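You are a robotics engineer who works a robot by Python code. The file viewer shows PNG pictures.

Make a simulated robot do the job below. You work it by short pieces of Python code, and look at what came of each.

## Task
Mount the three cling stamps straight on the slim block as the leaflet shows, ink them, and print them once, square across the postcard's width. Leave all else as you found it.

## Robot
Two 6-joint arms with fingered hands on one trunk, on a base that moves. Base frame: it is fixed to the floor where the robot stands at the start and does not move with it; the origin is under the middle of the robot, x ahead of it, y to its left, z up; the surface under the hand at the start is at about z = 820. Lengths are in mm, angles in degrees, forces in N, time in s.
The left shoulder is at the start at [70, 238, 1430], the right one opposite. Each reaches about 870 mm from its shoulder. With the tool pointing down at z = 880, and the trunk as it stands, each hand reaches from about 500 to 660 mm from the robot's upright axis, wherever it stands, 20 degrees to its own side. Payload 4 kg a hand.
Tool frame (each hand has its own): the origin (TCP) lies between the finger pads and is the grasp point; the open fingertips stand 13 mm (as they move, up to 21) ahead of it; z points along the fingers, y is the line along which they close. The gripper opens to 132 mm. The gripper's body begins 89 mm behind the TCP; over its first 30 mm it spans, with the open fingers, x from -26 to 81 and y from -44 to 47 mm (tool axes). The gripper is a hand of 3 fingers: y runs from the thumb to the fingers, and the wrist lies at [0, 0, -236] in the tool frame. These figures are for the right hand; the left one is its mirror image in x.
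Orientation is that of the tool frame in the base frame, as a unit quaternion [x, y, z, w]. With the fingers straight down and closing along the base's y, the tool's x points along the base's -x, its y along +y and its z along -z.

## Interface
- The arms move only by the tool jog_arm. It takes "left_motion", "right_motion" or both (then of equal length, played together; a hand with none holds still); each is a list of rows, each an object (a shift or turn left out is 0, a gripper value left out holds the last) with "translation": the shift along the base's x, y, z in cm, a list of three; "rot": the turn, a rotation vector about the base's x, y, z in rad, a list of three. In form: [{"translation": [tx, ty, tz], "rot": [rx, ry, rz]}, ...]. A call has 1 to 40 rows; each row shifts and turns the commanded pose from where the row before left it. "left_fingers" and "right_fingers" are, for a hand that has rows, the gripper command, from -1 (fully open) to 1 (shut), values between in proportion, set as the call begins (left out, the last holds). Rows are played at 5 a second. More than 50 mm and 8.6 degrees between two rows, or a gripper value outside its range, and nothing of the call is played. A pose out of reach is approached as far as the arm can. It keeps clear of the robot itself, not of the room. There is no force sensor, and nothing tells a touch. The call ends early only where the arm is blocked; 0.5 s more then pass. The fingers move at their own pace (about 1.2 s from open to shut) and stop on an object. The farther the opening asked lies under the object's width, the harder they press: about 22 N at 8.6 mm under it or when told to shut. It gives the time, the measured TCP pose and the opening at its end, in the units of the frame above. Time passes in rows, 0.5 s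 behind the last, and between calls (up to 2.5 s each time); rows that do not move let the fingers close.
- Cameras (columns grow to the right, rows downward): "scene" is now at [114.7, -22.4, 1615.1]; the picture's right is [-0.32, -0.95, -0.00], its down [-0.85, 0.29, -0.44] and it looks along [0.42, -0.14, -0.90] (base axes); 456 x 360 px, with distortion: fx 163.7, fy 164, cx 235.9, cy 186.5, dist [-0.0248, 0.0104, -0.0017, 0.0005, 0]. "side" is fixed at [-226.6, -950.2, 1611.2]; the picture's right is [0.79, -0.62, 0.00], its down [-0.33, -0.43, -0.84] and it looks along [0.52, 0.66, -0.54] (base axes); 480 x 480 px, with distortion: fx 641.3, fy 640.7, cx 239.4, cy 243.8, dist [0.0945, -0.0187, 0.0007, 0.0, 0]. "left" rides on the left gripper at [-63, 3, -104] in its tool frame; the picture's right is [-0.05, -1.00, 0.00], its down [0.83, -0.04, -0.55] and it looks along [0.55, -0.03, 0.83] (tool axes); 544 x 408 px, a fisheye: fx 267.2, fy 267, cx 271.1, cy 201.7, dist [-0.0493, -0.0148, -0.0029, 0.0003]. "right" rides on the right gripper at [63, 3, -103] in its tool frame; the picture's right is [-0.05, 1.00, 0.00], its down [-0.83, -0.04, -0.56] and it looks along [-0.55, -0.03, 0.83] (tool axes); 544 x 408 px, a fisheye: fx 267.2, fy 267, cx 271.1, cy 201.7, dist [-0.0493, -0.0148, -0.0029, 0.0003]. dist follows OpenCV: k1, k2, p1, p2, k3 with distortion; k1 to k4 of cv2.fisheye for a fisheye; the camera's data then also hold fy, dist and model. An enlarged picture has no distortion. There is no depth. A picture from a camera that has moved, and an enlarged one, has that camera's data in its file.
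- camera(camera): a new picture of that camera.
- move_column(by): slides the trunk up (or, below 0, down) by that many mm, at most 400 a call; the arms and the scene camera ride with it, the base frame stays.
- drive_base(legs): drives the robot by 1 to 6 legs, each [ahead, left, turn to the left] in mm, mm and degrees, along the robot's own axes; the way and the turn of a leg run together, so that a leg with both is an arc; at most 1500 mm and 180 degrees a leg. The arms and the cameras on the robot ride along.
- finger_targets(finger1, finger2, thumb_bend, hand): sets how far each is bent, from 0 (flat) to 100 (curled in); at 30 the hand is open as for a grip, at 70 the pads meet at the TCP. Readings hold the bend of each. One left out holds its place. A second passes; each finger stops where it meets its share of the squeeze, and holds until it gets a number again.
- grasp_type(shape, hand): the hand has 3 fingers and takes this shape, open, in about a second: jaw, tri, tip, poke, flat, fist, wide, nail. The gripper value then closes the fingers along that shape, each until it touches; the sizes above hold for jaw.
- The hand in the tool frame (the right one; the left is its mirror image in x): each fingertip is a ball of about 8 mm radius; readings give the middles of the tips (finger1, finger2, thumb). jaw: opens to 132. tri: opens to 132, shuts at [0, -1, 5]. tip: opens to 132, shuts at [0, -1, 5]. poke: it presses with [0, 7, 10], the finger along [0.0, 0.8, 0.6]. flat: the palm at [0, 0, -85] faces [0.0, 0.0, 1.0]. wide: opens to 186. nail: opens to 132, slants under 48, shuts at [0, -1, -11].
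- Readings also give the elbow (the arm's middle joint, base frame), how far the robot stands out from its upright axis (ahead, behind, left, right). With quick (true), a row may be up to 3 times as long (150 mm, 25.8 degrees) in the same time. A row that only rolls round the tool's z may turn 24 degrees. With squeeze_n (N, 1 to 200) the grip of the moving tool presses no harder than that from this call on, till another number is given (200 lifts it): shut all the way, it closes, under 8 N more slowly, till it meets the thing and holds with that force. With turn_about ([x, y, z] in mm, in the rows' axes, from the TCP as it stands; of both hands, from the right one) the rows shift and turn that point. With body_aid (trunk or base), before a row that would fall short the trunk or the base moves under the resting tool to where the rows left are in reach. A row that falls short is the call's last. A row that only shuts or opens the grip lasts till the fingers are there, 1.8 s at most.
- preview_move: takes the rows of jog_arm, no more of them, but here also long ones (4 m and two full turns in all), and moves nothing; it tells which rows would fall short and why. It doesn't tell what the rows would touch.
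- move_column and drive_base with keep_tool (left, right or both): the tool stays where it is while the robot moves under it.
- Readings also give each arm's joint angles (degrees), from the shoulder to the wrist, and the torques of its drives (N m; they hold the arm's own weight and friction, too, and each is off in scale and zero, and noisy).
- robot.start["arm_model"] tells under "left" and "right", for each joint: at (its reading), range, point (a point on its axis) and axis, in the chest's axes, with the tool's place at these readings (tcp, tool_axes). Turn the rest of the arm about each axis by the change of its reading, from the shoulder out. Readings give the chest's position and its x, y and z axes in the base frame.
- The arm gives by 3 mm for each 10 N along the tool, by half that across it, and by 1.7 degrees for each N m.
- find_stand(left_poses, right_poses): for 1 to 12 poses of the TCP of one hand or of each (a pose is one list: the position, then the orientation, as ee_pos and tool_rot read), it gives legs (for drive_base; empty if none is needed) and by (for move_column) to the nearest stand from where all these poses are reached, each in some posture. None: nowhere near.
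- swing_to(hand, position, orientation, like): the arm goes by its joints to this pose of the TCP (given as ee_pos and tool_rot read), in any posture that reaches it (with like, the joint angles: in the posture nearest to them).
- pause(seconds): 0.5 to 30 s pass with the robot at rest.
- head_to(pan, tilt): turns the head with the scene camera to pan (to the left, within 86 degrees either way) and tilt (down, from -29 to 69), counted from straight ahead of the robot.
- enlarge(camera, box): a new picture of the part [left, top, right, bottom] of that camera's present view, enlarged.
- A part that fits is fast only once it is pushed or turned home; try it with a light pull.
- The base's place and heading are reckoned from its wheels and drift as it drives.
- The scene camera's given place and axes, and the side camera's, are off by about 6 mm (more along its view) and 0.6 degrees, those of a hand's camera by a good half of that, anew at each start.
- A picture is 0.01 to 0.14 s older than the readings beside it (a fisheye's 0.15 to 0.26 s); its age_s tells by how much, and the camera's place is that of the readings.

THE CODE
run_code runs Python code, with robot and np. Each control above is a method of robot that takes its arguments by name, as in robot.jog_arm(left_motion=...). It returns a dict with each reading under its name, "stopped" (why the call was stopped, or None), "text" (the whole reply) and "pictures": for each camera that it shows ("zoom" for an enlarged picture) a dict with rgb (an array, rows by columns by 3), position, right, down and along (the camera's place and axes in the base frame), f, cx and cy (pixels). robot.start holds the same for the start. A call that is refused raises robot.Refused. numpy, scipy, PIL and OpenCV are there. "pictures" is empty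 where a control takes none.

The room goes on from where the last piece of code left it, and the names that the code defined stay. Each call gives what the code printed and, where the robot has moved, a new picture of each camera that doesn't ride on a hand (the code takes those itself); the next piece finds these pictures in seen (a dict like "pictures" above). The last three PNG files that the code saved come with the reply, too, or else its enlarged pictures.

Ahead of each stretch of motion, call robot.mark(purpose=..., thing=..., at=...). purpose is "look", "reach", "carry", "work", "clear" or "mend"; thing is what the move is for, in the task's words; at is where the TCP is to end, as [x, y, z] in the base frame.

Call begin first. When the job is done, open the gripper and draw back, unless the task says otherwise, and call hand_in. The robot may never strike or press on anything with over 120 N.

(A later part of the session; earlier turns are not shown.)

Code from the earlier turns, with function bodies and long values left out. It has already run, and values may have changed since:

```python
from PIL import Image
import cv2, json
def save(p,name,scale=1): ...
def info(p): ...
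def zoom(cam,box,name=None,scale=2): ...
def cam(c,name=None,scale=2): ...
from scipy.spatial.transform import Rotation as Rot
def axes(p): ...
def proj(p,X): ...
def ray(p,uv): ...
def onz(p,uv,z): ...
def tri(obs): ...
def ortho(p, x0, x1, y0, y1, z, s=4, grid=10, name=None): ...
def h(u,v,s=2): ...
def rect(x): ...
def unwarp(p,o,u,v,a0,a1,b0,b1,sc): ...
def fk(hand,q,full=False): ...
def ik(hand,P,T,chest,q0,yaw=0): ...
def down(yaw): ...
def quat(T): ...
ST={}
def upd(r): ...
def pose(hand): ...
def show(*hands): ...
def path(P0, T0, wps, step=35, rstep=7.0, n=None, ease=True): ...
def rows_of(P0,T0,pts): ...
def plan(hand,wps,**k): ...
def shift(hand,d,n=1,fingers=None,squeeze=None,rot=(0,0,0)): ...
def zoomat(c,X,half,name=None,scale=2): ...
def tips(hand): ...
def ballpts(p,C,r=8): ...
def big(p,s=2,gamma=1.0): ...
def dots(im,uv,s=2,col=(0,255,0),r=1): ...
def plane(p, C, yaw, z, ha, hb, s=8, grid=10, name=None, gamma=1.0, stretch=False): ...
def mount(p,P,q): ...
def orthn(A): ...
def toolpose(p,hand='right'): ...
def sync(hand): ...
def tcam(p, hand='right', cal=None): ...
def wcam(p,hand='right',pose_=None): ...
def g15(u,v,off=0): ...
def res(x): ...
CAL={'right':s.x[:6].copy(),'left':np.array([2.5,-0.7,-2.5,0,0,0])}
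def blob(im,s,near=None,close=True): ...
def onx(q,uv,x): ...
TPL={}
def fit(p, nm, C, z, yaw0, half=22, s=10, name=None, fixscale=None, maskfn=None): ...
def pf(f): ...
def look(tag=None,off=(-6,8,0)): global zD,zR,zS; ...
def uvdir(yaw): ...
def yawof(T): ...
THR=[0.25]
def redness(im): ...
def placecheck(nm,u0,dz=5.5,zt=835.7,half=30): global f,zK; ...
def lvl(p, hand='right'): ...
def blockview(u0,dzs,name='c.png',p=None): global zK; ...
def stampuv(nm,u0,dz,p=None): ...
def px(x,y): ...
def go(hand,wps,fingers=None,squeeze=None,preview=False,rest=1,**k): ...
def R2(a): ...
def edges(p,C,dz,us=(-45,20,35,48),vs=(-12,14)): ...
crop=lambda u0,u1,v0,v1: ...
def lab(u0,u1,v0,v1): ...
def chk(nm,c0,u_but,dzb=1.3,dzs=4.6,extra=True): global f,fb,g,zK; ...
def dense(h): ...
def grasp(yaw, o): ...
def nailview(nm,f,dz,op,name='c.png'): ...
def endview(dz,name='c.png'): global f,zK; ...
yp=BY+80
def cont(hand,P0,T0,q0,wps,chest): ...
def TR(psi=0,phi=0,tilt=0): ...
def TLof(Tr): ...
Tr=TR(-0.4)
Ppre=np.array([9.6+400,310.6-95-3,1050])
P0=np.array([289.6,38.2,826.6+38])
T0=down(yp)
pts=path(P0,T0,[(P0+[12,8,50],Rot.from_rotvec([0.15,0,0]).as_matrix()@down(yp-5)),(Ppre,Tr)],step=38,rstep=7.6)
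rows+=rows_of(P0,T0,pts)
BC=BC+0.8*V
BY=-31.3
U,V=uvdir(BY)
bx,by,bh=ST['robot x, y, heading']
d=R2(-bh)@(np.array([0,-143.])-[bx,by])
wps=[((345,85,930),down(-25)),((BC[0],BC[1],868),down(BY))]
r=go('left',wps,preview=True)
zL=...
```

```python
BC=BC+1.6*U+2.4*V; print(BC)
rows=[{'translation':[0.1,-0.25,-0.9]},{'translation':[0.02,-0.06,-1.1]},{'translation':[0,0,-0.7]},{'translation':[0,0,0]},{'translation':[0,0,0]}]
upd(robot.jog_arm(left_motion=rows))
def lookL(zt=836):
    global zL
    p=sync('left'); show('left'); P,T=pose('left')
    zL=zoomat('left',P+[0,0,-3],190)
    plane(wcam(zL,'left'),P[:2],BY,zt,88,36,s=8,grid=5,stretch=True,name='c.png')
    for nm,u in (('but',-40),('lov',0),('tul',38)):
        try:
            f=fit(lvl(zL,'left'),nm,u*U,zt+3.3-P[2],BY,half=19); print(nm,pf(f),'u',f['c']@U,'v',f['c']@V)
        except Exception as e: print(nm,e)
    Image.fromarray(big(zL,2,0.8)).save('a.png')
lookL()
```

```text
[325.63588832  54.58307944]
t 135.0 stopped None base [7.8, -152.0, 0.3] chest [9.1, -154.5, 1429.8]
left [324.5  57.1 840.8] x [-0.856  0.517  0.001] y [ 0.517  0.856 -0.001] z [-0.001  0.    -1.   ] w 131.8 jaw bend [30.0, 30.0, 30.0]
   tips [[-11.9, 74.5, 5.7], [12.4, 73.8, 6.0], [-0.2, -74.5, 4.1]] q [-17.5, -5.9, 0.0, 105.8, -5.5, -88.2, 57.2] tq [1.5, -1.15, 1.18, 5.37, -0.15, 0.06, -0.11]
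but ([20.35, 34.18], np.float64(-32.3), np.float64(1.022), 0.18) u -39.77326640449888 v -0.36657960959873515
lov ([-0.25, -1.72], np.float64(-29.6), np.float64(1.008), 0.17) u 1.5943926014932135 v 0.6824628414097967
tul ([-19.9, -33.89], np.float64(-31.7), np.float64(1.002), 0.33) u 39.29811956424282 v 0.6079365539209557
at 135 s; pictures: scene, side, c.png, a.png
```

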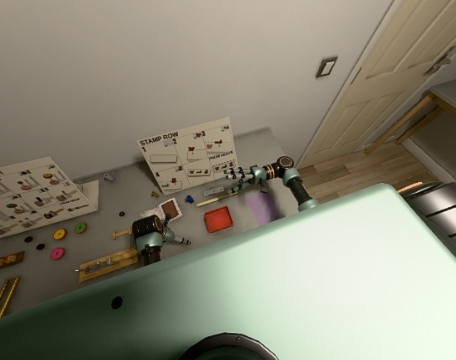

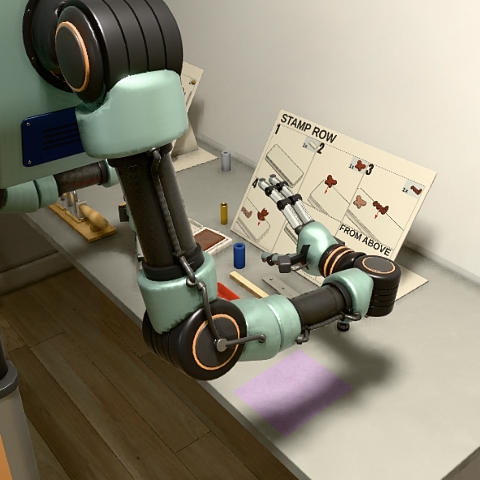

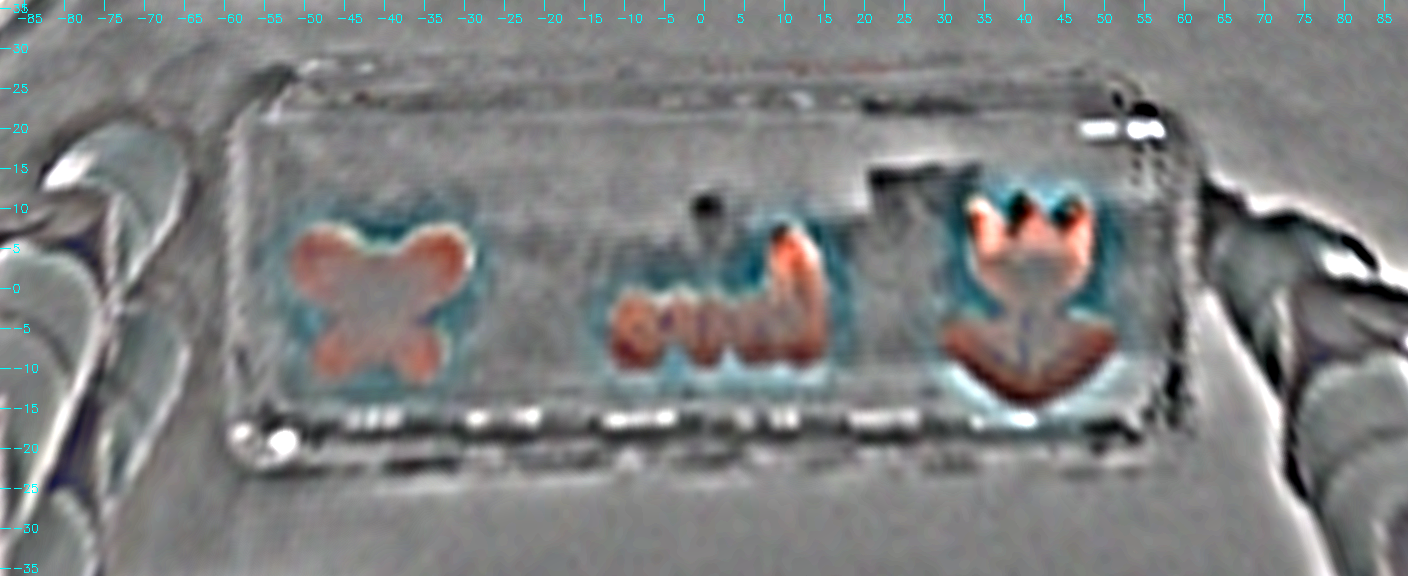

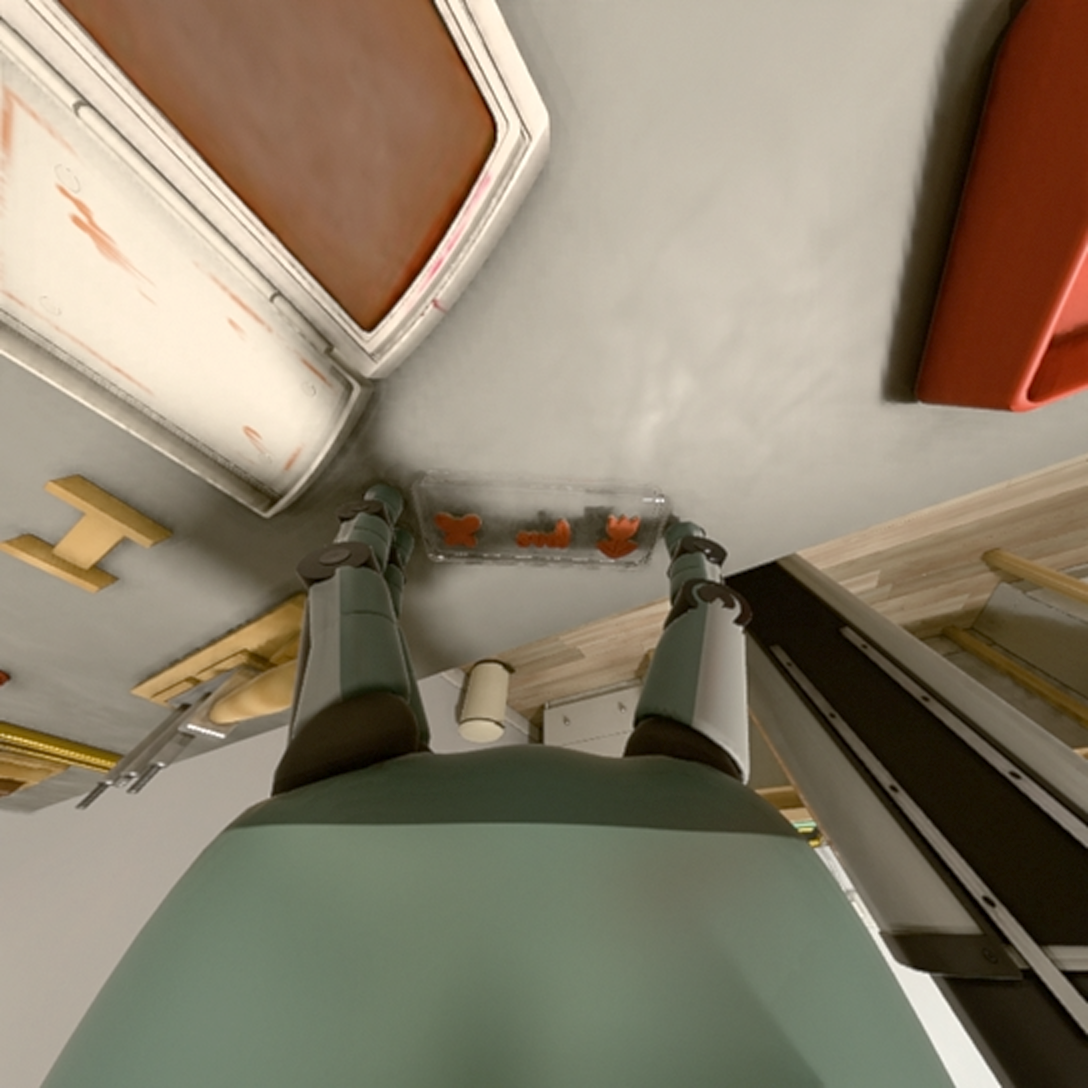

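```python
P,T=pose('left')
def gaps(zt=835):
    P,T=pose('left')
    z1=zoomat('left',P+T@[0,63,6],48); z2=zoomat('left',P+T@[0,-63,6],48)
    a=plane(lvl(z1,'left'),-63*U,BY,zt-P[2],16,28,s=16,grid=2,gamma=.7); b=plane(lvl(z2,'left'),63*U,BY,zt-P[2],16,28,s=16,grid=2,gamma=.7)
    Image.fromarray(np.hstack([a,b])).save('c.png')
gaps()
```

```text
at 135 s; pictures: c.png
```

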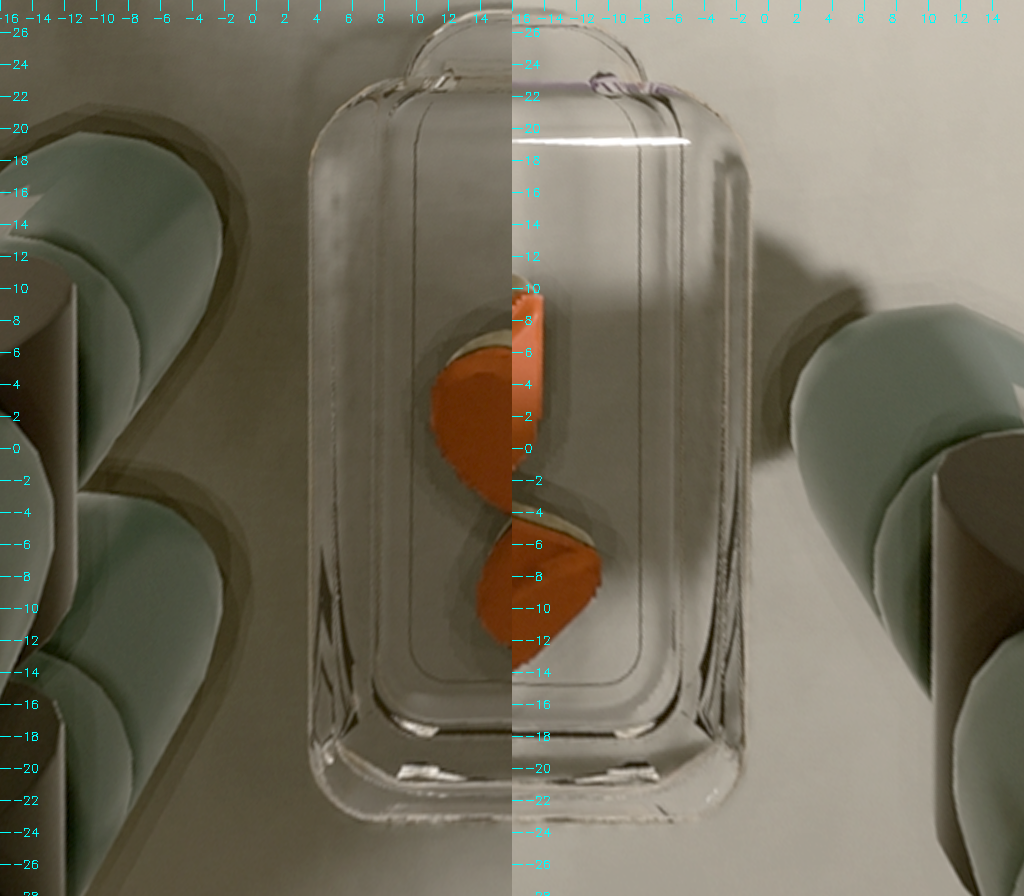

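```python
d=1.4*U-0.5*V
upd(robot.jog_arm(left_motion=[{'translation':[d[0]/10,d[1]/10,-0.35]},{'translation':[0,0,-0.32]}])); show('left')
upd(robot.jog_arm(left_motion=[{'translation':[0,0,0]},{'translation':[0,0,0]}],left_fingers=-0.6,squeeze_n=14))
sync('left'); show('left'); gaps(835)
P,T=pose('left'); zL=zoomat('left',P+[0,0,0],150); Image.fromarray(big(zL,2,0.8)).save('a.png')
for dz in (4,5,6):
  for nm,u in (('but',-40),('tul',38)):
    f=fit(lvl(zL,'left'),nm,u*U,dz,BY,half=19); print(dz,nm,pf(f),'u',f['c']@U,'v',f['c']@V)
```

```text
t 135.8 stopped None base [7.8, -152.0, 0.3] chest [9.1, -154.5, 1429.8]
left [325.5  54.2 833.2] x [-0.856  0.517  0.001] y [ 0.517  0.856 -0.002] z [-0.002 -0.001 -1.   ] w 131.8 jaw bend [30.0, 30.0, 30.0]
   tips [[-11.9, 74.5, 5.7], [12.4, 73.8, 6.0], [-0.2, -74.5, 4.1]] q [-17.5, -6.2, 0.0, 104.5, -5.8, -87.0, 57.2] tq [2.04, -0.25, 1.39, 5.08, -0.13, 0.04, -0.04]
t 137.2 stopped None base [7.8, -152.0, 0.3] chest [9.1, -154.5, 1429.8]
left [325.3  54.  834.4] x [-0.857  0.516 -0.   ] y [ 0.516  0.857 -0.   ] z [-0. -0. -1.] w 118.0 jaw bend [35.0, 35.0, 34.0]
   tips [[-11.7, 65.9, 6.3], [12.2, 65.2, 6.0], [-0.3, -66.3, 5.0]] q [-17.5, -6.2, 0.0, 104.5, -5.8, -86.9, 57.2] tq [1.72, -0.99, 0.98, 5.07, -0.04, -0.12, -0.07]
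4 but ([20.59, 36.14], np.float64(-31.6), np.float64(1.015), 0.09) u -41.57671383216638 v -1.187123551812047
4 tul ([-20.61, -32.47], np.float64(-31.7), np.float64(1.006), 0.14) u 38.450174432965156 v -0.7474050626871569
5 but ([20.94, 35.47], np.float64(-31.5), np.float64(1.005), 0.09) u -41.18480970409436 v -0.5361326835799334
5 tul ([-19.85, -32.46], np.float64(-31.7), np.float64(0.996), 0.14) u 38.05248158944594 v -0.09914527295267062
6 but ([21.3, 34.78], np.float64(-31.6), np.float64(0.995), 0.09) u -40.78798700089358 v 0.13158100535527922
6 tul ([-19.08, -32.48], np.float64(-31.8), np.float64(0.987), 0.14) u 37.665146829580635 v 0.5701221294457003
at 137 s; pictures: scene, side, c.png, a.png
```

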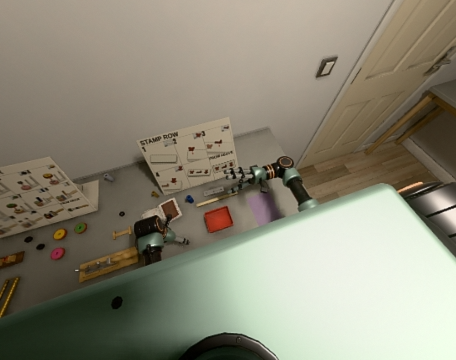

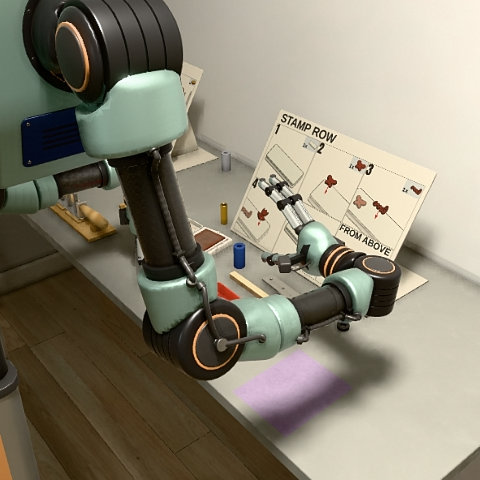

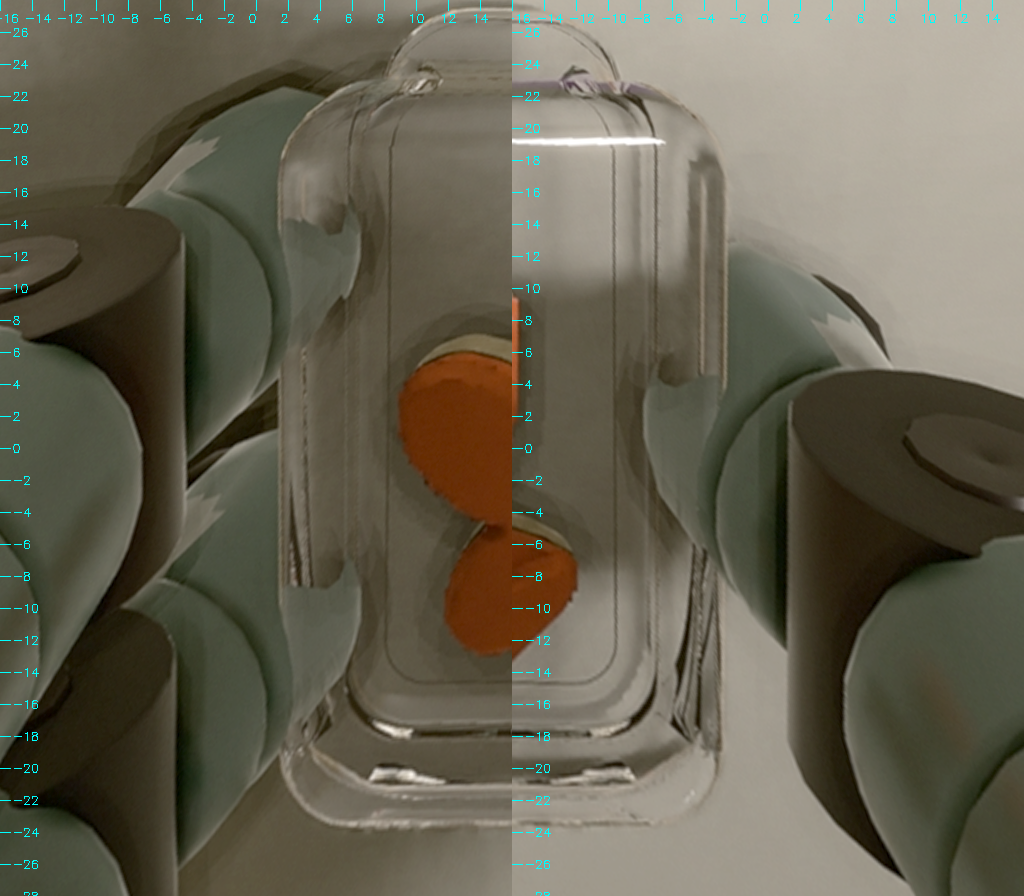

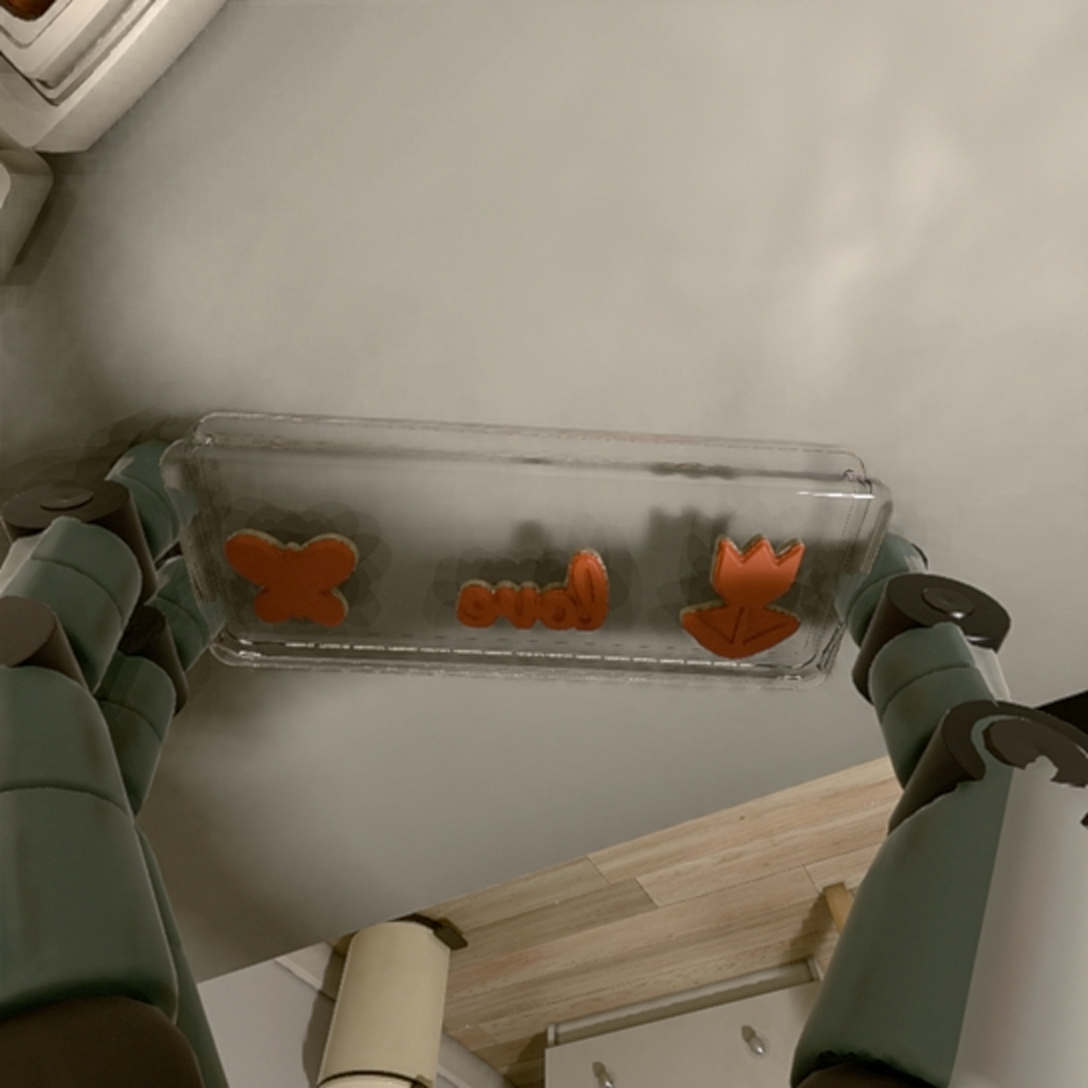

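```python
zLtable=zL
P,T=pose('left'); Tr=TR(0); Tl=TLof(Tr); PH=np.array([406.,-160,1050])
wps=[(P+[0,0,18],None),(P+[6,-3,62],Rot.from_rotvec([-0.1,0,0]).as_matrix()@down(BY-5)),(PH,Tl)]
r=go('left',wps,preview=True,step=30,rstep=6.5)
if 'every row is in reach' in r['text']:
    robot.mark(purpose='carry',thing='slim block',at=PH.tolist())
    go('left',wps,step=30,rstep=6.5,rest=3)
    sync('left'); sync('right'); show('left','right')
    P,T=pose('left'); zL=zoomat('left',P+[0,0,0],150); Image.fromarray(big(zL,2,0.8)).save('a.png')
    zR=zoomat('right',P+T@[0,0,6],110); Image.fromarray(big(zR,2,0.8)).save('b.png')
```

```text
20 rows: every row is in reach
left fingertips at the last pose, as now bent (base frame): [[471.0, -166.0, 1062.0], [471.0, -166.0, 1038.0], [339.0, -165.0, 1050.0]]
t 141.6 stopped None base [7.8, -152.0, 0.3] chest [9.5, -154.3, 1429.8]
left [ 406.  -161.6 1049.6] x [ 0.001 -0.007 -1.   ] y [1.    0.003 0.001] z [ 0.003 -1.     0.007] w 118.3 jaw bend [35.0, 35.0, 35.0]
   tips [[-11.7, 65.9, 6.3], [12.2, 65.2, 6.0], [-0.3, -66.3, 5.0]] q [-2.6, -1.4, 0.0, 87.4, 88.9, -89.9, -5.4] tq [5.28, -0.89, 0.7, 6.0, 0.82, -0.12, -0.07]
t 141.6 stopped None base [7.8, -152.0, 0.3] chest [9.5, -154.3, 1429.8]
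left [ 405.9 -161.6 1050.1] x [ 0.002 -0.006 -1.   ] y [1.    0.004 0.002] z [ 0.004 -1.     0.006] w 118.3 jaw bend [35.0, 35.0, 35.0]
   tips [[-11.7, 65.9, 6.3], [12.2, 65.2, 6.0], [-0.3, -66.3, 5.0]] q [-2.6, -1.4, 0.0, 87.4, 88.9, -89.9, -5.4] tq [5.28, -0.89, 0.7, 6.0, 0.82, -0.12, -0.07]
right [ 405.9 -250.  1049.9] x [-1.     0.003  0.005] y [ 0.005 -0.003  1.   ] z [0.003 1.    0.003] w 132.0 jaw bend [30.0, 30.0, 29.0]
   tips [[11.3, 73.1, 5.5], [-11.8, 73.2, 4.9], [0.7, -75.4, 3.5]] q [-2.6, 14.6, 0.0, 85.3, 104.6, -91.0, -96.9] tq [8.58, 2.62, 1.06, 7.23, 0.8, -0.1, 0.09]
at 142 s; pictures: scene, side, a.png, b.png
```

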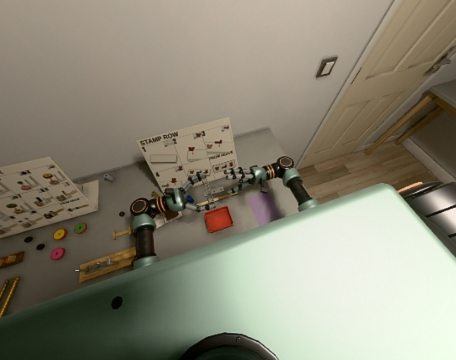

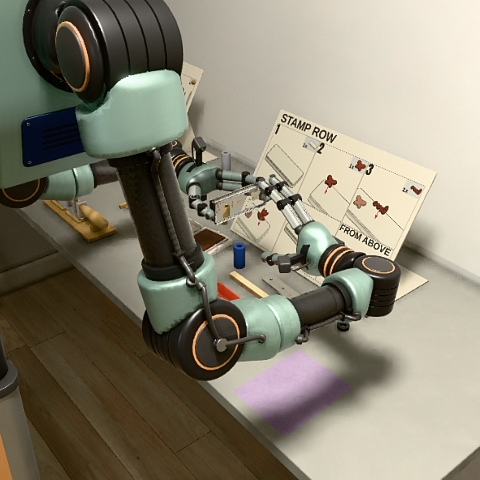

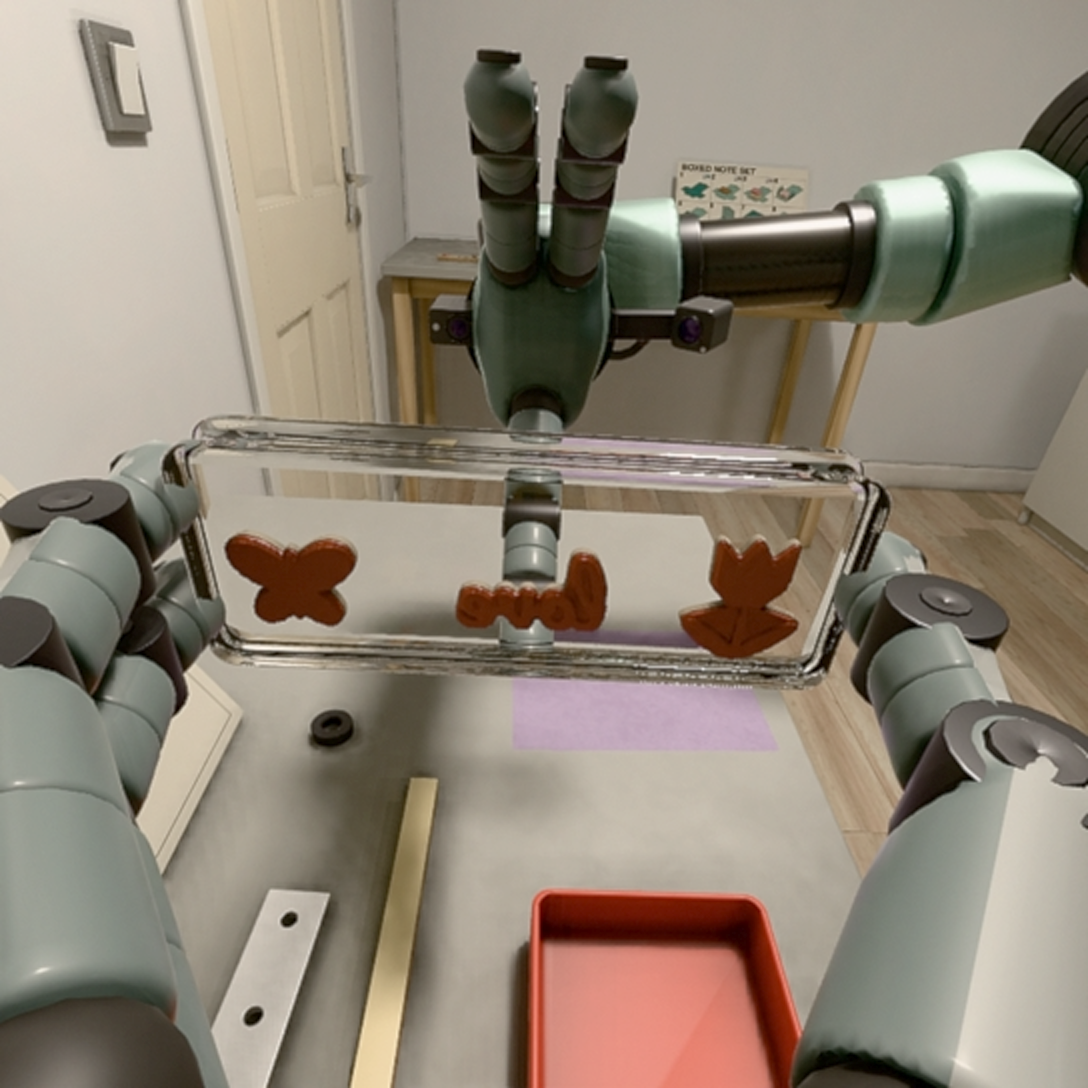

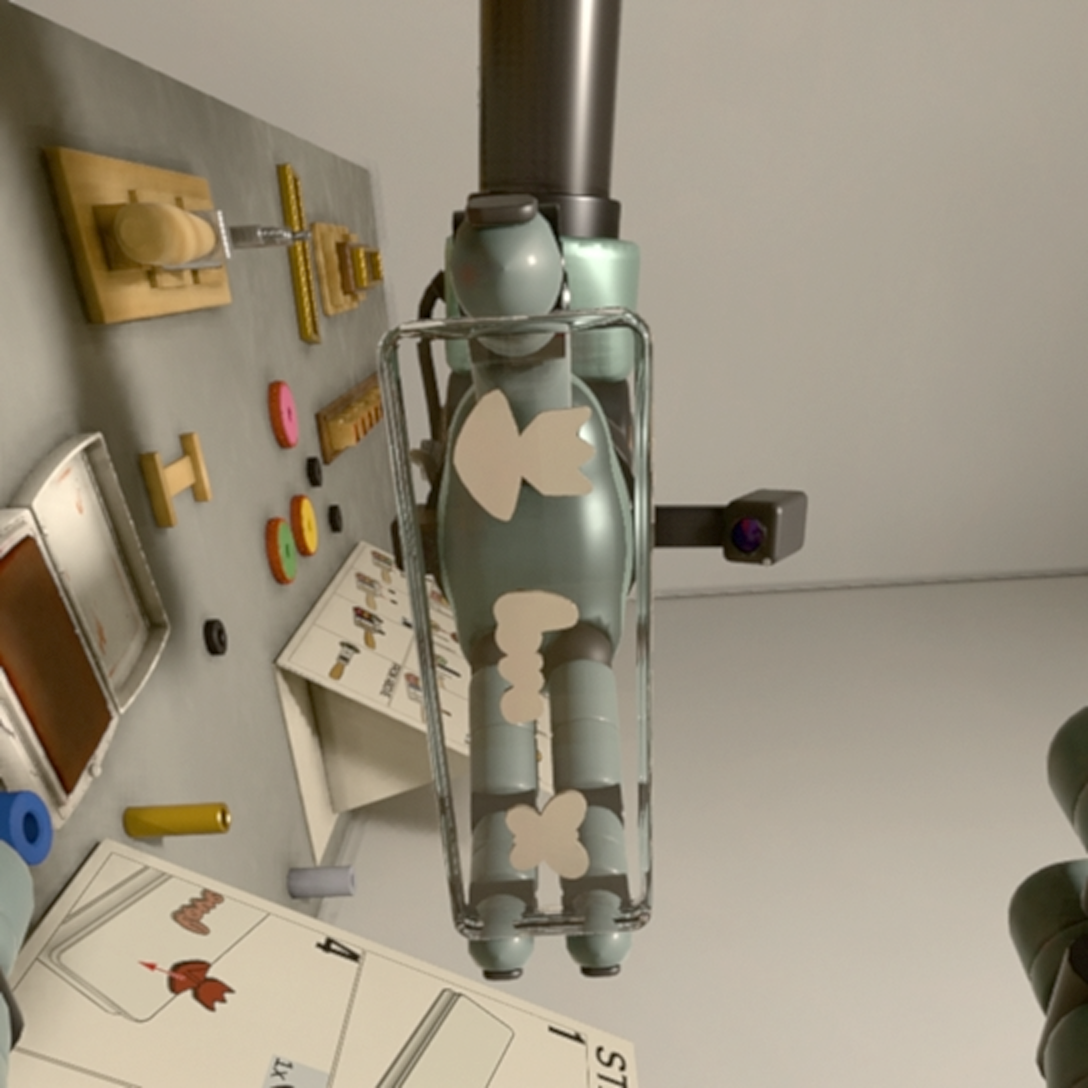

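```python
PL,TLm=pose('left'); TRt=np.stack([-TLm[:,1],-TLm[:,0],-TLm[:,2]],1); print(np.linalg.det(TRt))
TRt=ortho(TRt) if False else Rot.from_matrix(TRt).as_matrix()
robot.mark(purpose='reach',thing='slim block',at=[406.5,-180.6,1050])
go('right',[(PL+TLm@[0,0.7,38],TRt)],fingers=0.0,squeeze=200,step=16,rest=3)
sync('left'); sync('right'); show('left','right')
P,T=pose('left'); zL=zoomat('left',P+[0,0,0],150); Image.fromarray(big(zL,2,0.8)).save('a.png')
zR=zoomat('right',P+T@[0,0,6],135); Image.fromarray(big(zR,2,0.8)).save('b.png')
zS=zoomat('scene',P+[0,0,0],40); Image.fromarray(big(zS,2,0.8)).save('c.png')
```

```text
1.0000000000000004
t 143.5 stopped None base [7.8, -152.0, 0.3] chest [9.0, -153.8, 1429.4]
right [ 405.3 -199.2 1048.7] x [-1.    -0.006  0.   ] y [-0.     0.007  1.   ] z [-0.006  1.    -0.007] w 65.6 jaw bend [50.0, 50.0, 50.0]
   tips [[12.6, 40.0, 5.0], [-12.1, 39.9, 4.9], [0.0, -43.2, 3.7]] q [-2.4, 6.9, 0.0, 87.3, 96.4, -90.6, -95.2] tq [7.57, 1.08, 0.9, 7.75, 0.89, -0.12, 0.08]
t 143.5 stopped None base [7.8, -152.0, 0.3] chest [9.0, -153.8, 1429.4]
left [ 406.1 -161.4 1049.8] x [ 0.001 -0.006 -1.   ] y [1.    0.004 0.001] z [ 0.004 -1.     0.006] w 118.3 jaw bend [35.0, 35.0, 35.0]
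   tips [[-11.7, 65.9, 6.3], [12.2, 65.2, 6.0], [-0.3, -66.3, 5.0]] q [-2.7, -1.4, 0.0, 87.4, 88.9, -89.9, -5.3] tq [5.71, -1.17, 1.14, 5.44, 0.92, -0.25, -0.1]
right [ 406.1 -200.5 1049.5] x [-1.    -0.006 -0.001] y [-0.001  0.009  1.   ] z [-0.006  1.    -0.009] w 65.6 jaw bend [50.0, 50.0, 50.0]
   tips [[12.6, 40.0, 5.0], [-12.1, 39.9, 4.9], [0.0, -43.2, 3.7]] q [-2.4, 6.9, 0.0, 87.3, 96.4, -90.6, -95.2] tq [7.57, 1.08, 0.9, 7.75, 0.89, -0.12, 0.08]
at 144 s; pictures: scene, side, a.png, b.png, c.png
```

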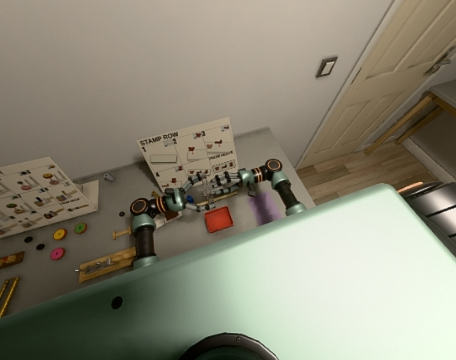

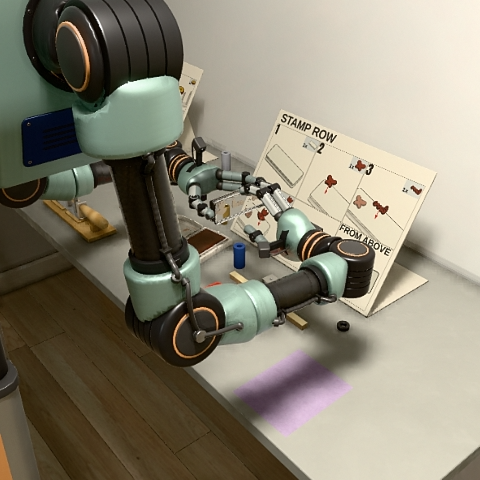

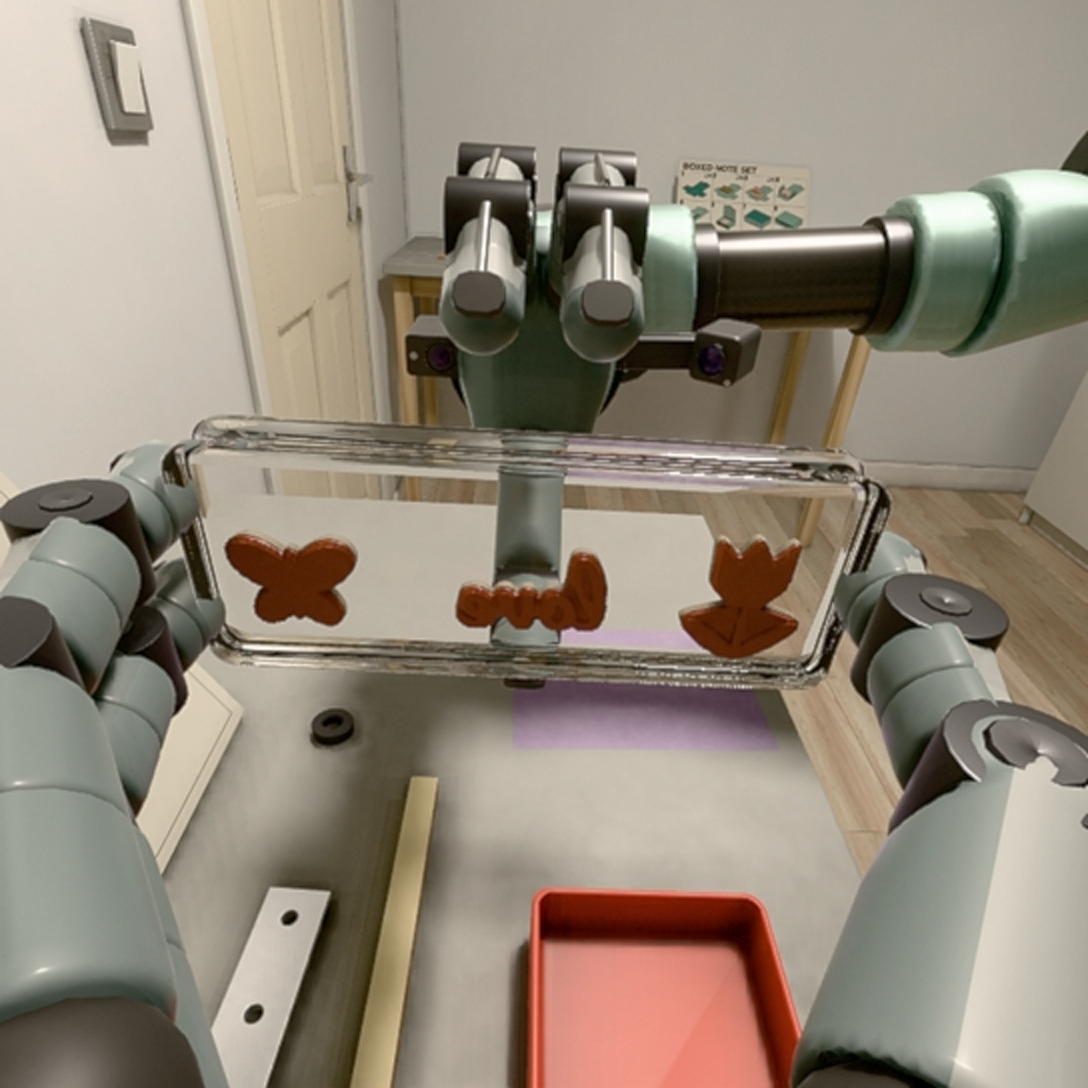

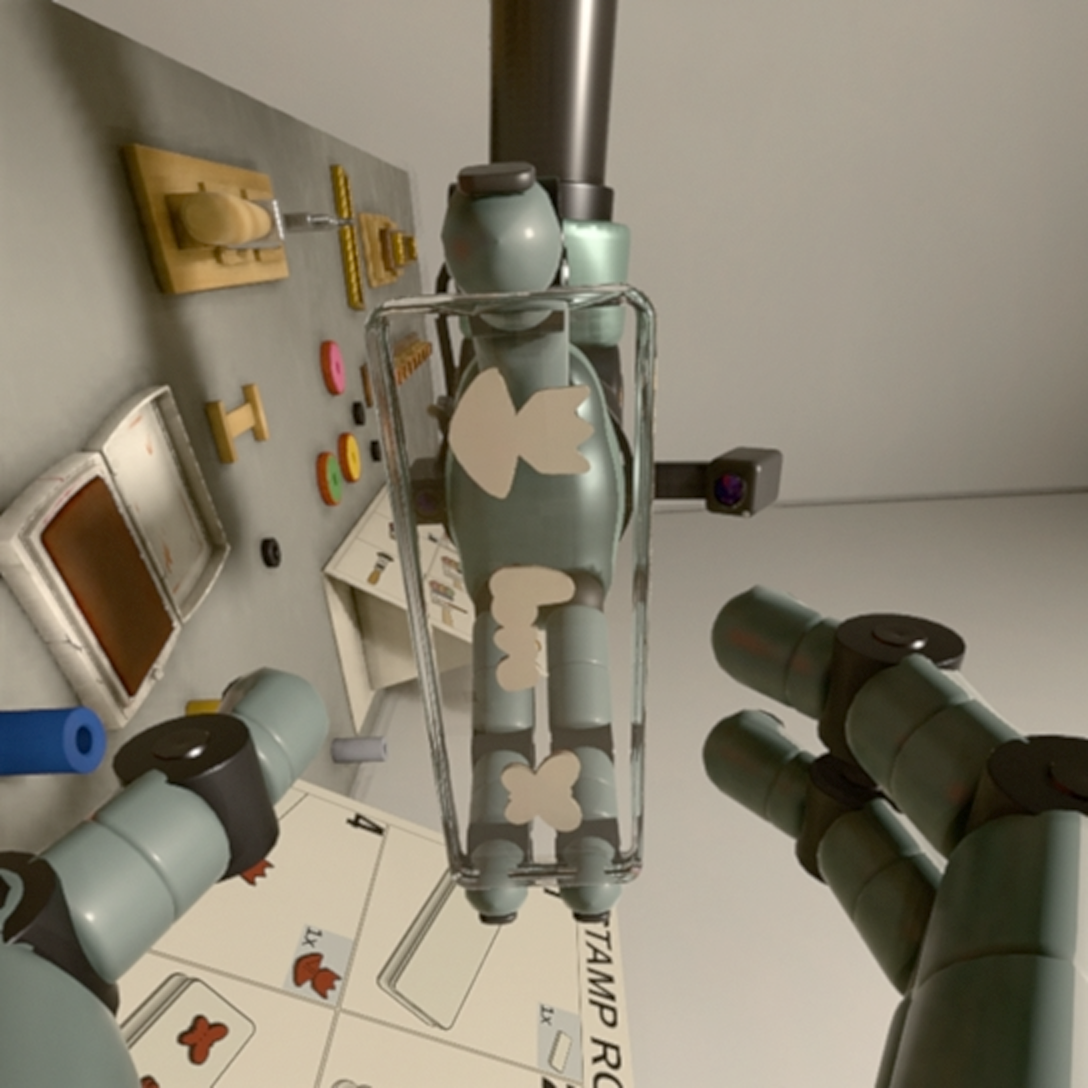

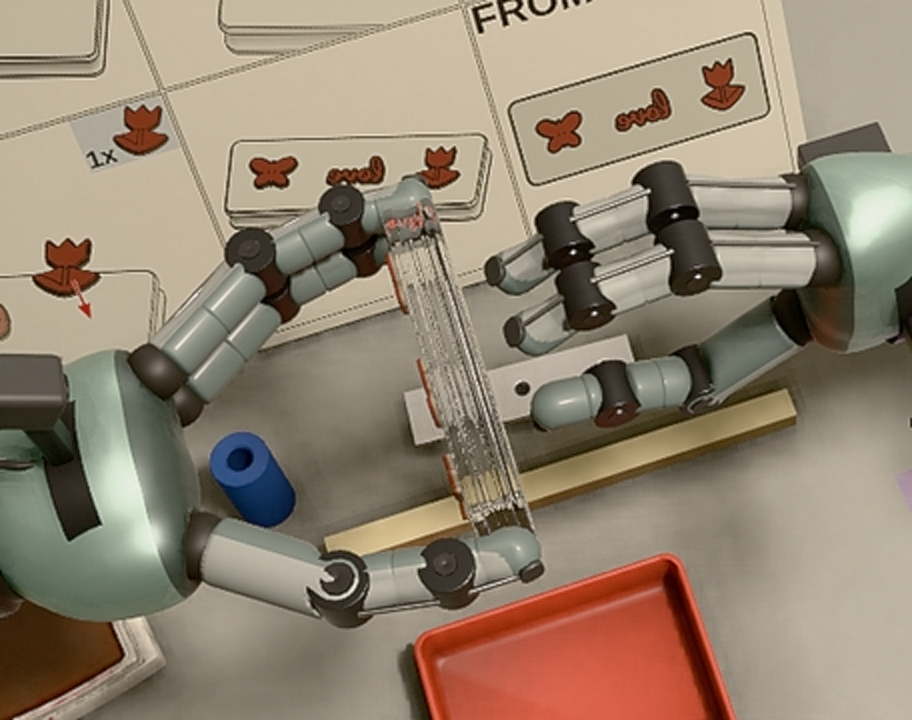

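```python
from scipy.ndimage import map_coordinates
STP={'but':(-40.4,-0.2,-0.3),'lov':(0.5,0.2,1.2),'tul':(38.4,0.1,0.0)}
def stamp_pts(nm):
    u,v,a=STP[nm]; return TPL[nm]@R2(a).T+[u,v]
def backpts():
    # right tool frame with the block nominal: U=+x, V=+y ; plane z=0 is the block's front face
    return {nm:np.c_[stamp_pts(nm),np.zeros(len(TPL[nm]))] for nm in STP}
def pinproj(q,X):
    d=np.atleast_2d(X)-q['position']; z=d@q['along']
    return np.stack([q['cx']+q['f']*(d@q['right'])/z,q['cy']+q['f']*(d@q['down'])/z],1)
def backview(p,z,name='c.png',s=9,ha=80,hb=40):
    q=tcam(p,'right',CAL['right'])
    im=unwarp(q,np.array([0,0,z]),np.array([1.,0,0]),np.array([0,1.,0]),-ha,ha,-hb,hb,s)
    return np.ascontiguousarray(im)
im=backview(zR,40.7)
for nm,X in backpts().items():
    for x,y,_ in X[::4]: cv2.circle(im,(int((x+80)*9),int((40-y)*9)),1,(0,0,255),-1)
Image.fromarray(im).save('c.png'); print(im[360,720+380],im[360,720-370],im[300,600],im[380,720])
```

```text
[42 41 25] [159 138 111] [63 61 47] [157 134 105]
at 144 s; pictures: c.png
```

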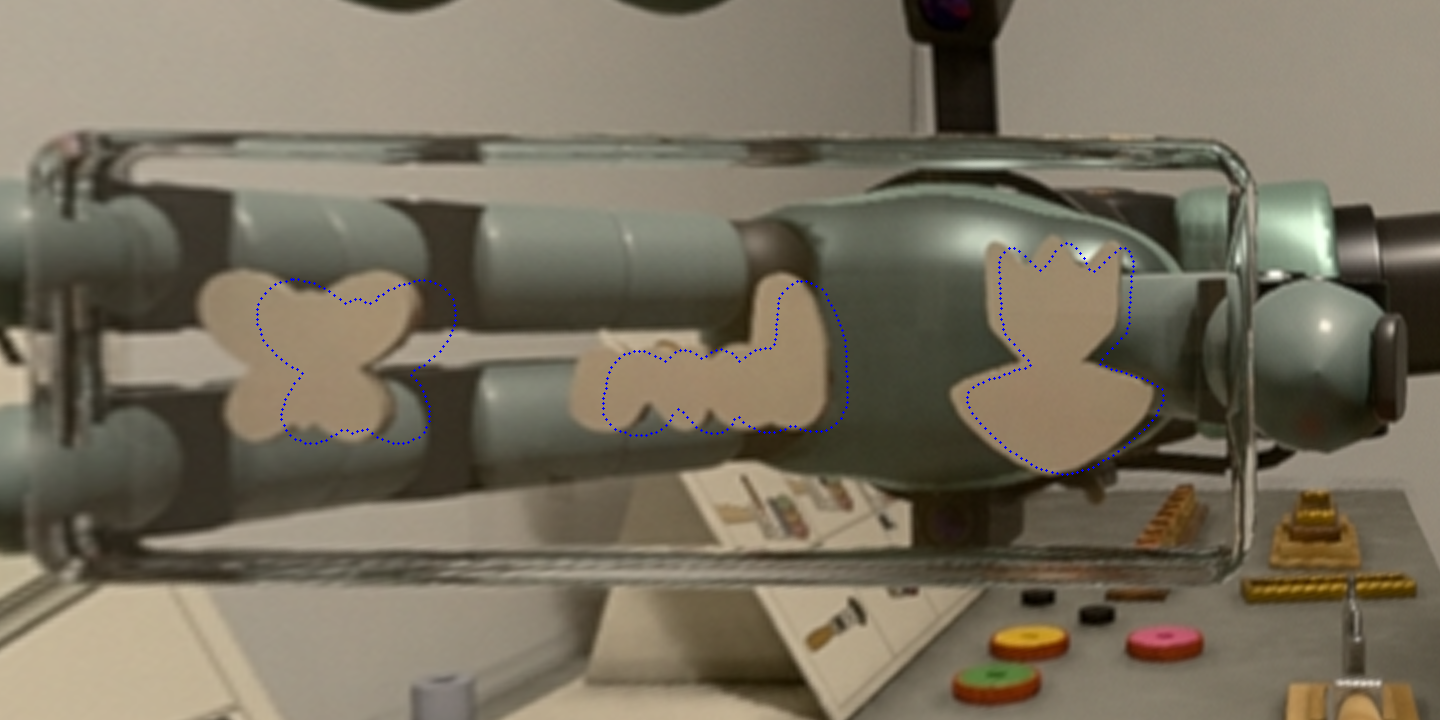

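```python
P,T=pose('right'); d=T@[0,1.2,25.8]
upd(robot.jog_arm(right_motion=[{'translation':(d*k/10).tolist()} for k in (0.45,0.35,0.2,0,0)]))
def hlook():
    global zL,zR,zS
    sync('left'); sync('right'); show('left','right')
    P,T=pose('left'); zL=zoomat('left',P+[0,0,0],150); Image.fromarray(big(zL,2,0.8)).save('a.png')
    zR=zoomat('right',P+T@[0,0,6],160)
    im=backview(zR,-0.5,s=9)
    for u in range(-75,80,5): cv2.line(im,(int((u+80)*9),0),(int((u+80)*9),8),(0,255,255),1); cv2.putText(im,str(u),(int((u+80)*9)-10,20),0,.35,(0,255,255),1)
    for v in range(-35,40,5): cv2.line(im,(0,int((40-v)*9)),(8,int((40-v)*9)),(0,255,255),1); cv2.putText(im,str(v),(10,int((40-v)*9)+4),0,.35,(0,255,255),1)
    Image.fromarray(im).save('b.png')
    zS=zoomat('scene',P+[0,0,0],26); Image.fromarray(big(zS,2,0.8)).save('c.png')
hlook()
```

```text
t 144.7 stopped None base [7.8, -152.0, 0.3] chest [9.0, -153.8, 1429.4]
left [ 406.1 -161.4 1049.8] x [ 0.001 -0.006 -1.   ] y [1.    0.004 0.001] z [ 0.004 -1.     0.006] w 118.3 jaw bend [35.0, 35.0, 35.0]
   tips [[-11.7, 65.9, 6.3], [12.1, 65.3, 5.7], [-0.3, -66.3, 5.0]] q [-2.7, -1.4, 0.0, 87.4, 88.9, -89.8, -5.3] tq [5.65, -1.16, 1.2, 5.51, 0.91, -0.09, -0.1]
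right [ 407.9 -173.1 1049.9] x [-1.    -0.005  0.   ] y [0.    0.009 1.   ] z [-0.005  1.    -0.009] w 66.3 jaw bend [50.0, 50.0, 50.0]
   tips [[12.6, 40.0, 5.0], [-13.0, 40.7, 4.9], [0.0, -43.2, 3.7]] q [-2.3, 2.9, 0.0, 87.8, 92.4, -90.4, -94.6] tq [8.14, -0.93, 0.87, 8.32, 0.74, -0.11, 0.11]
at 145 s; pictures: scene, side, a.png, b.png, c.png
```

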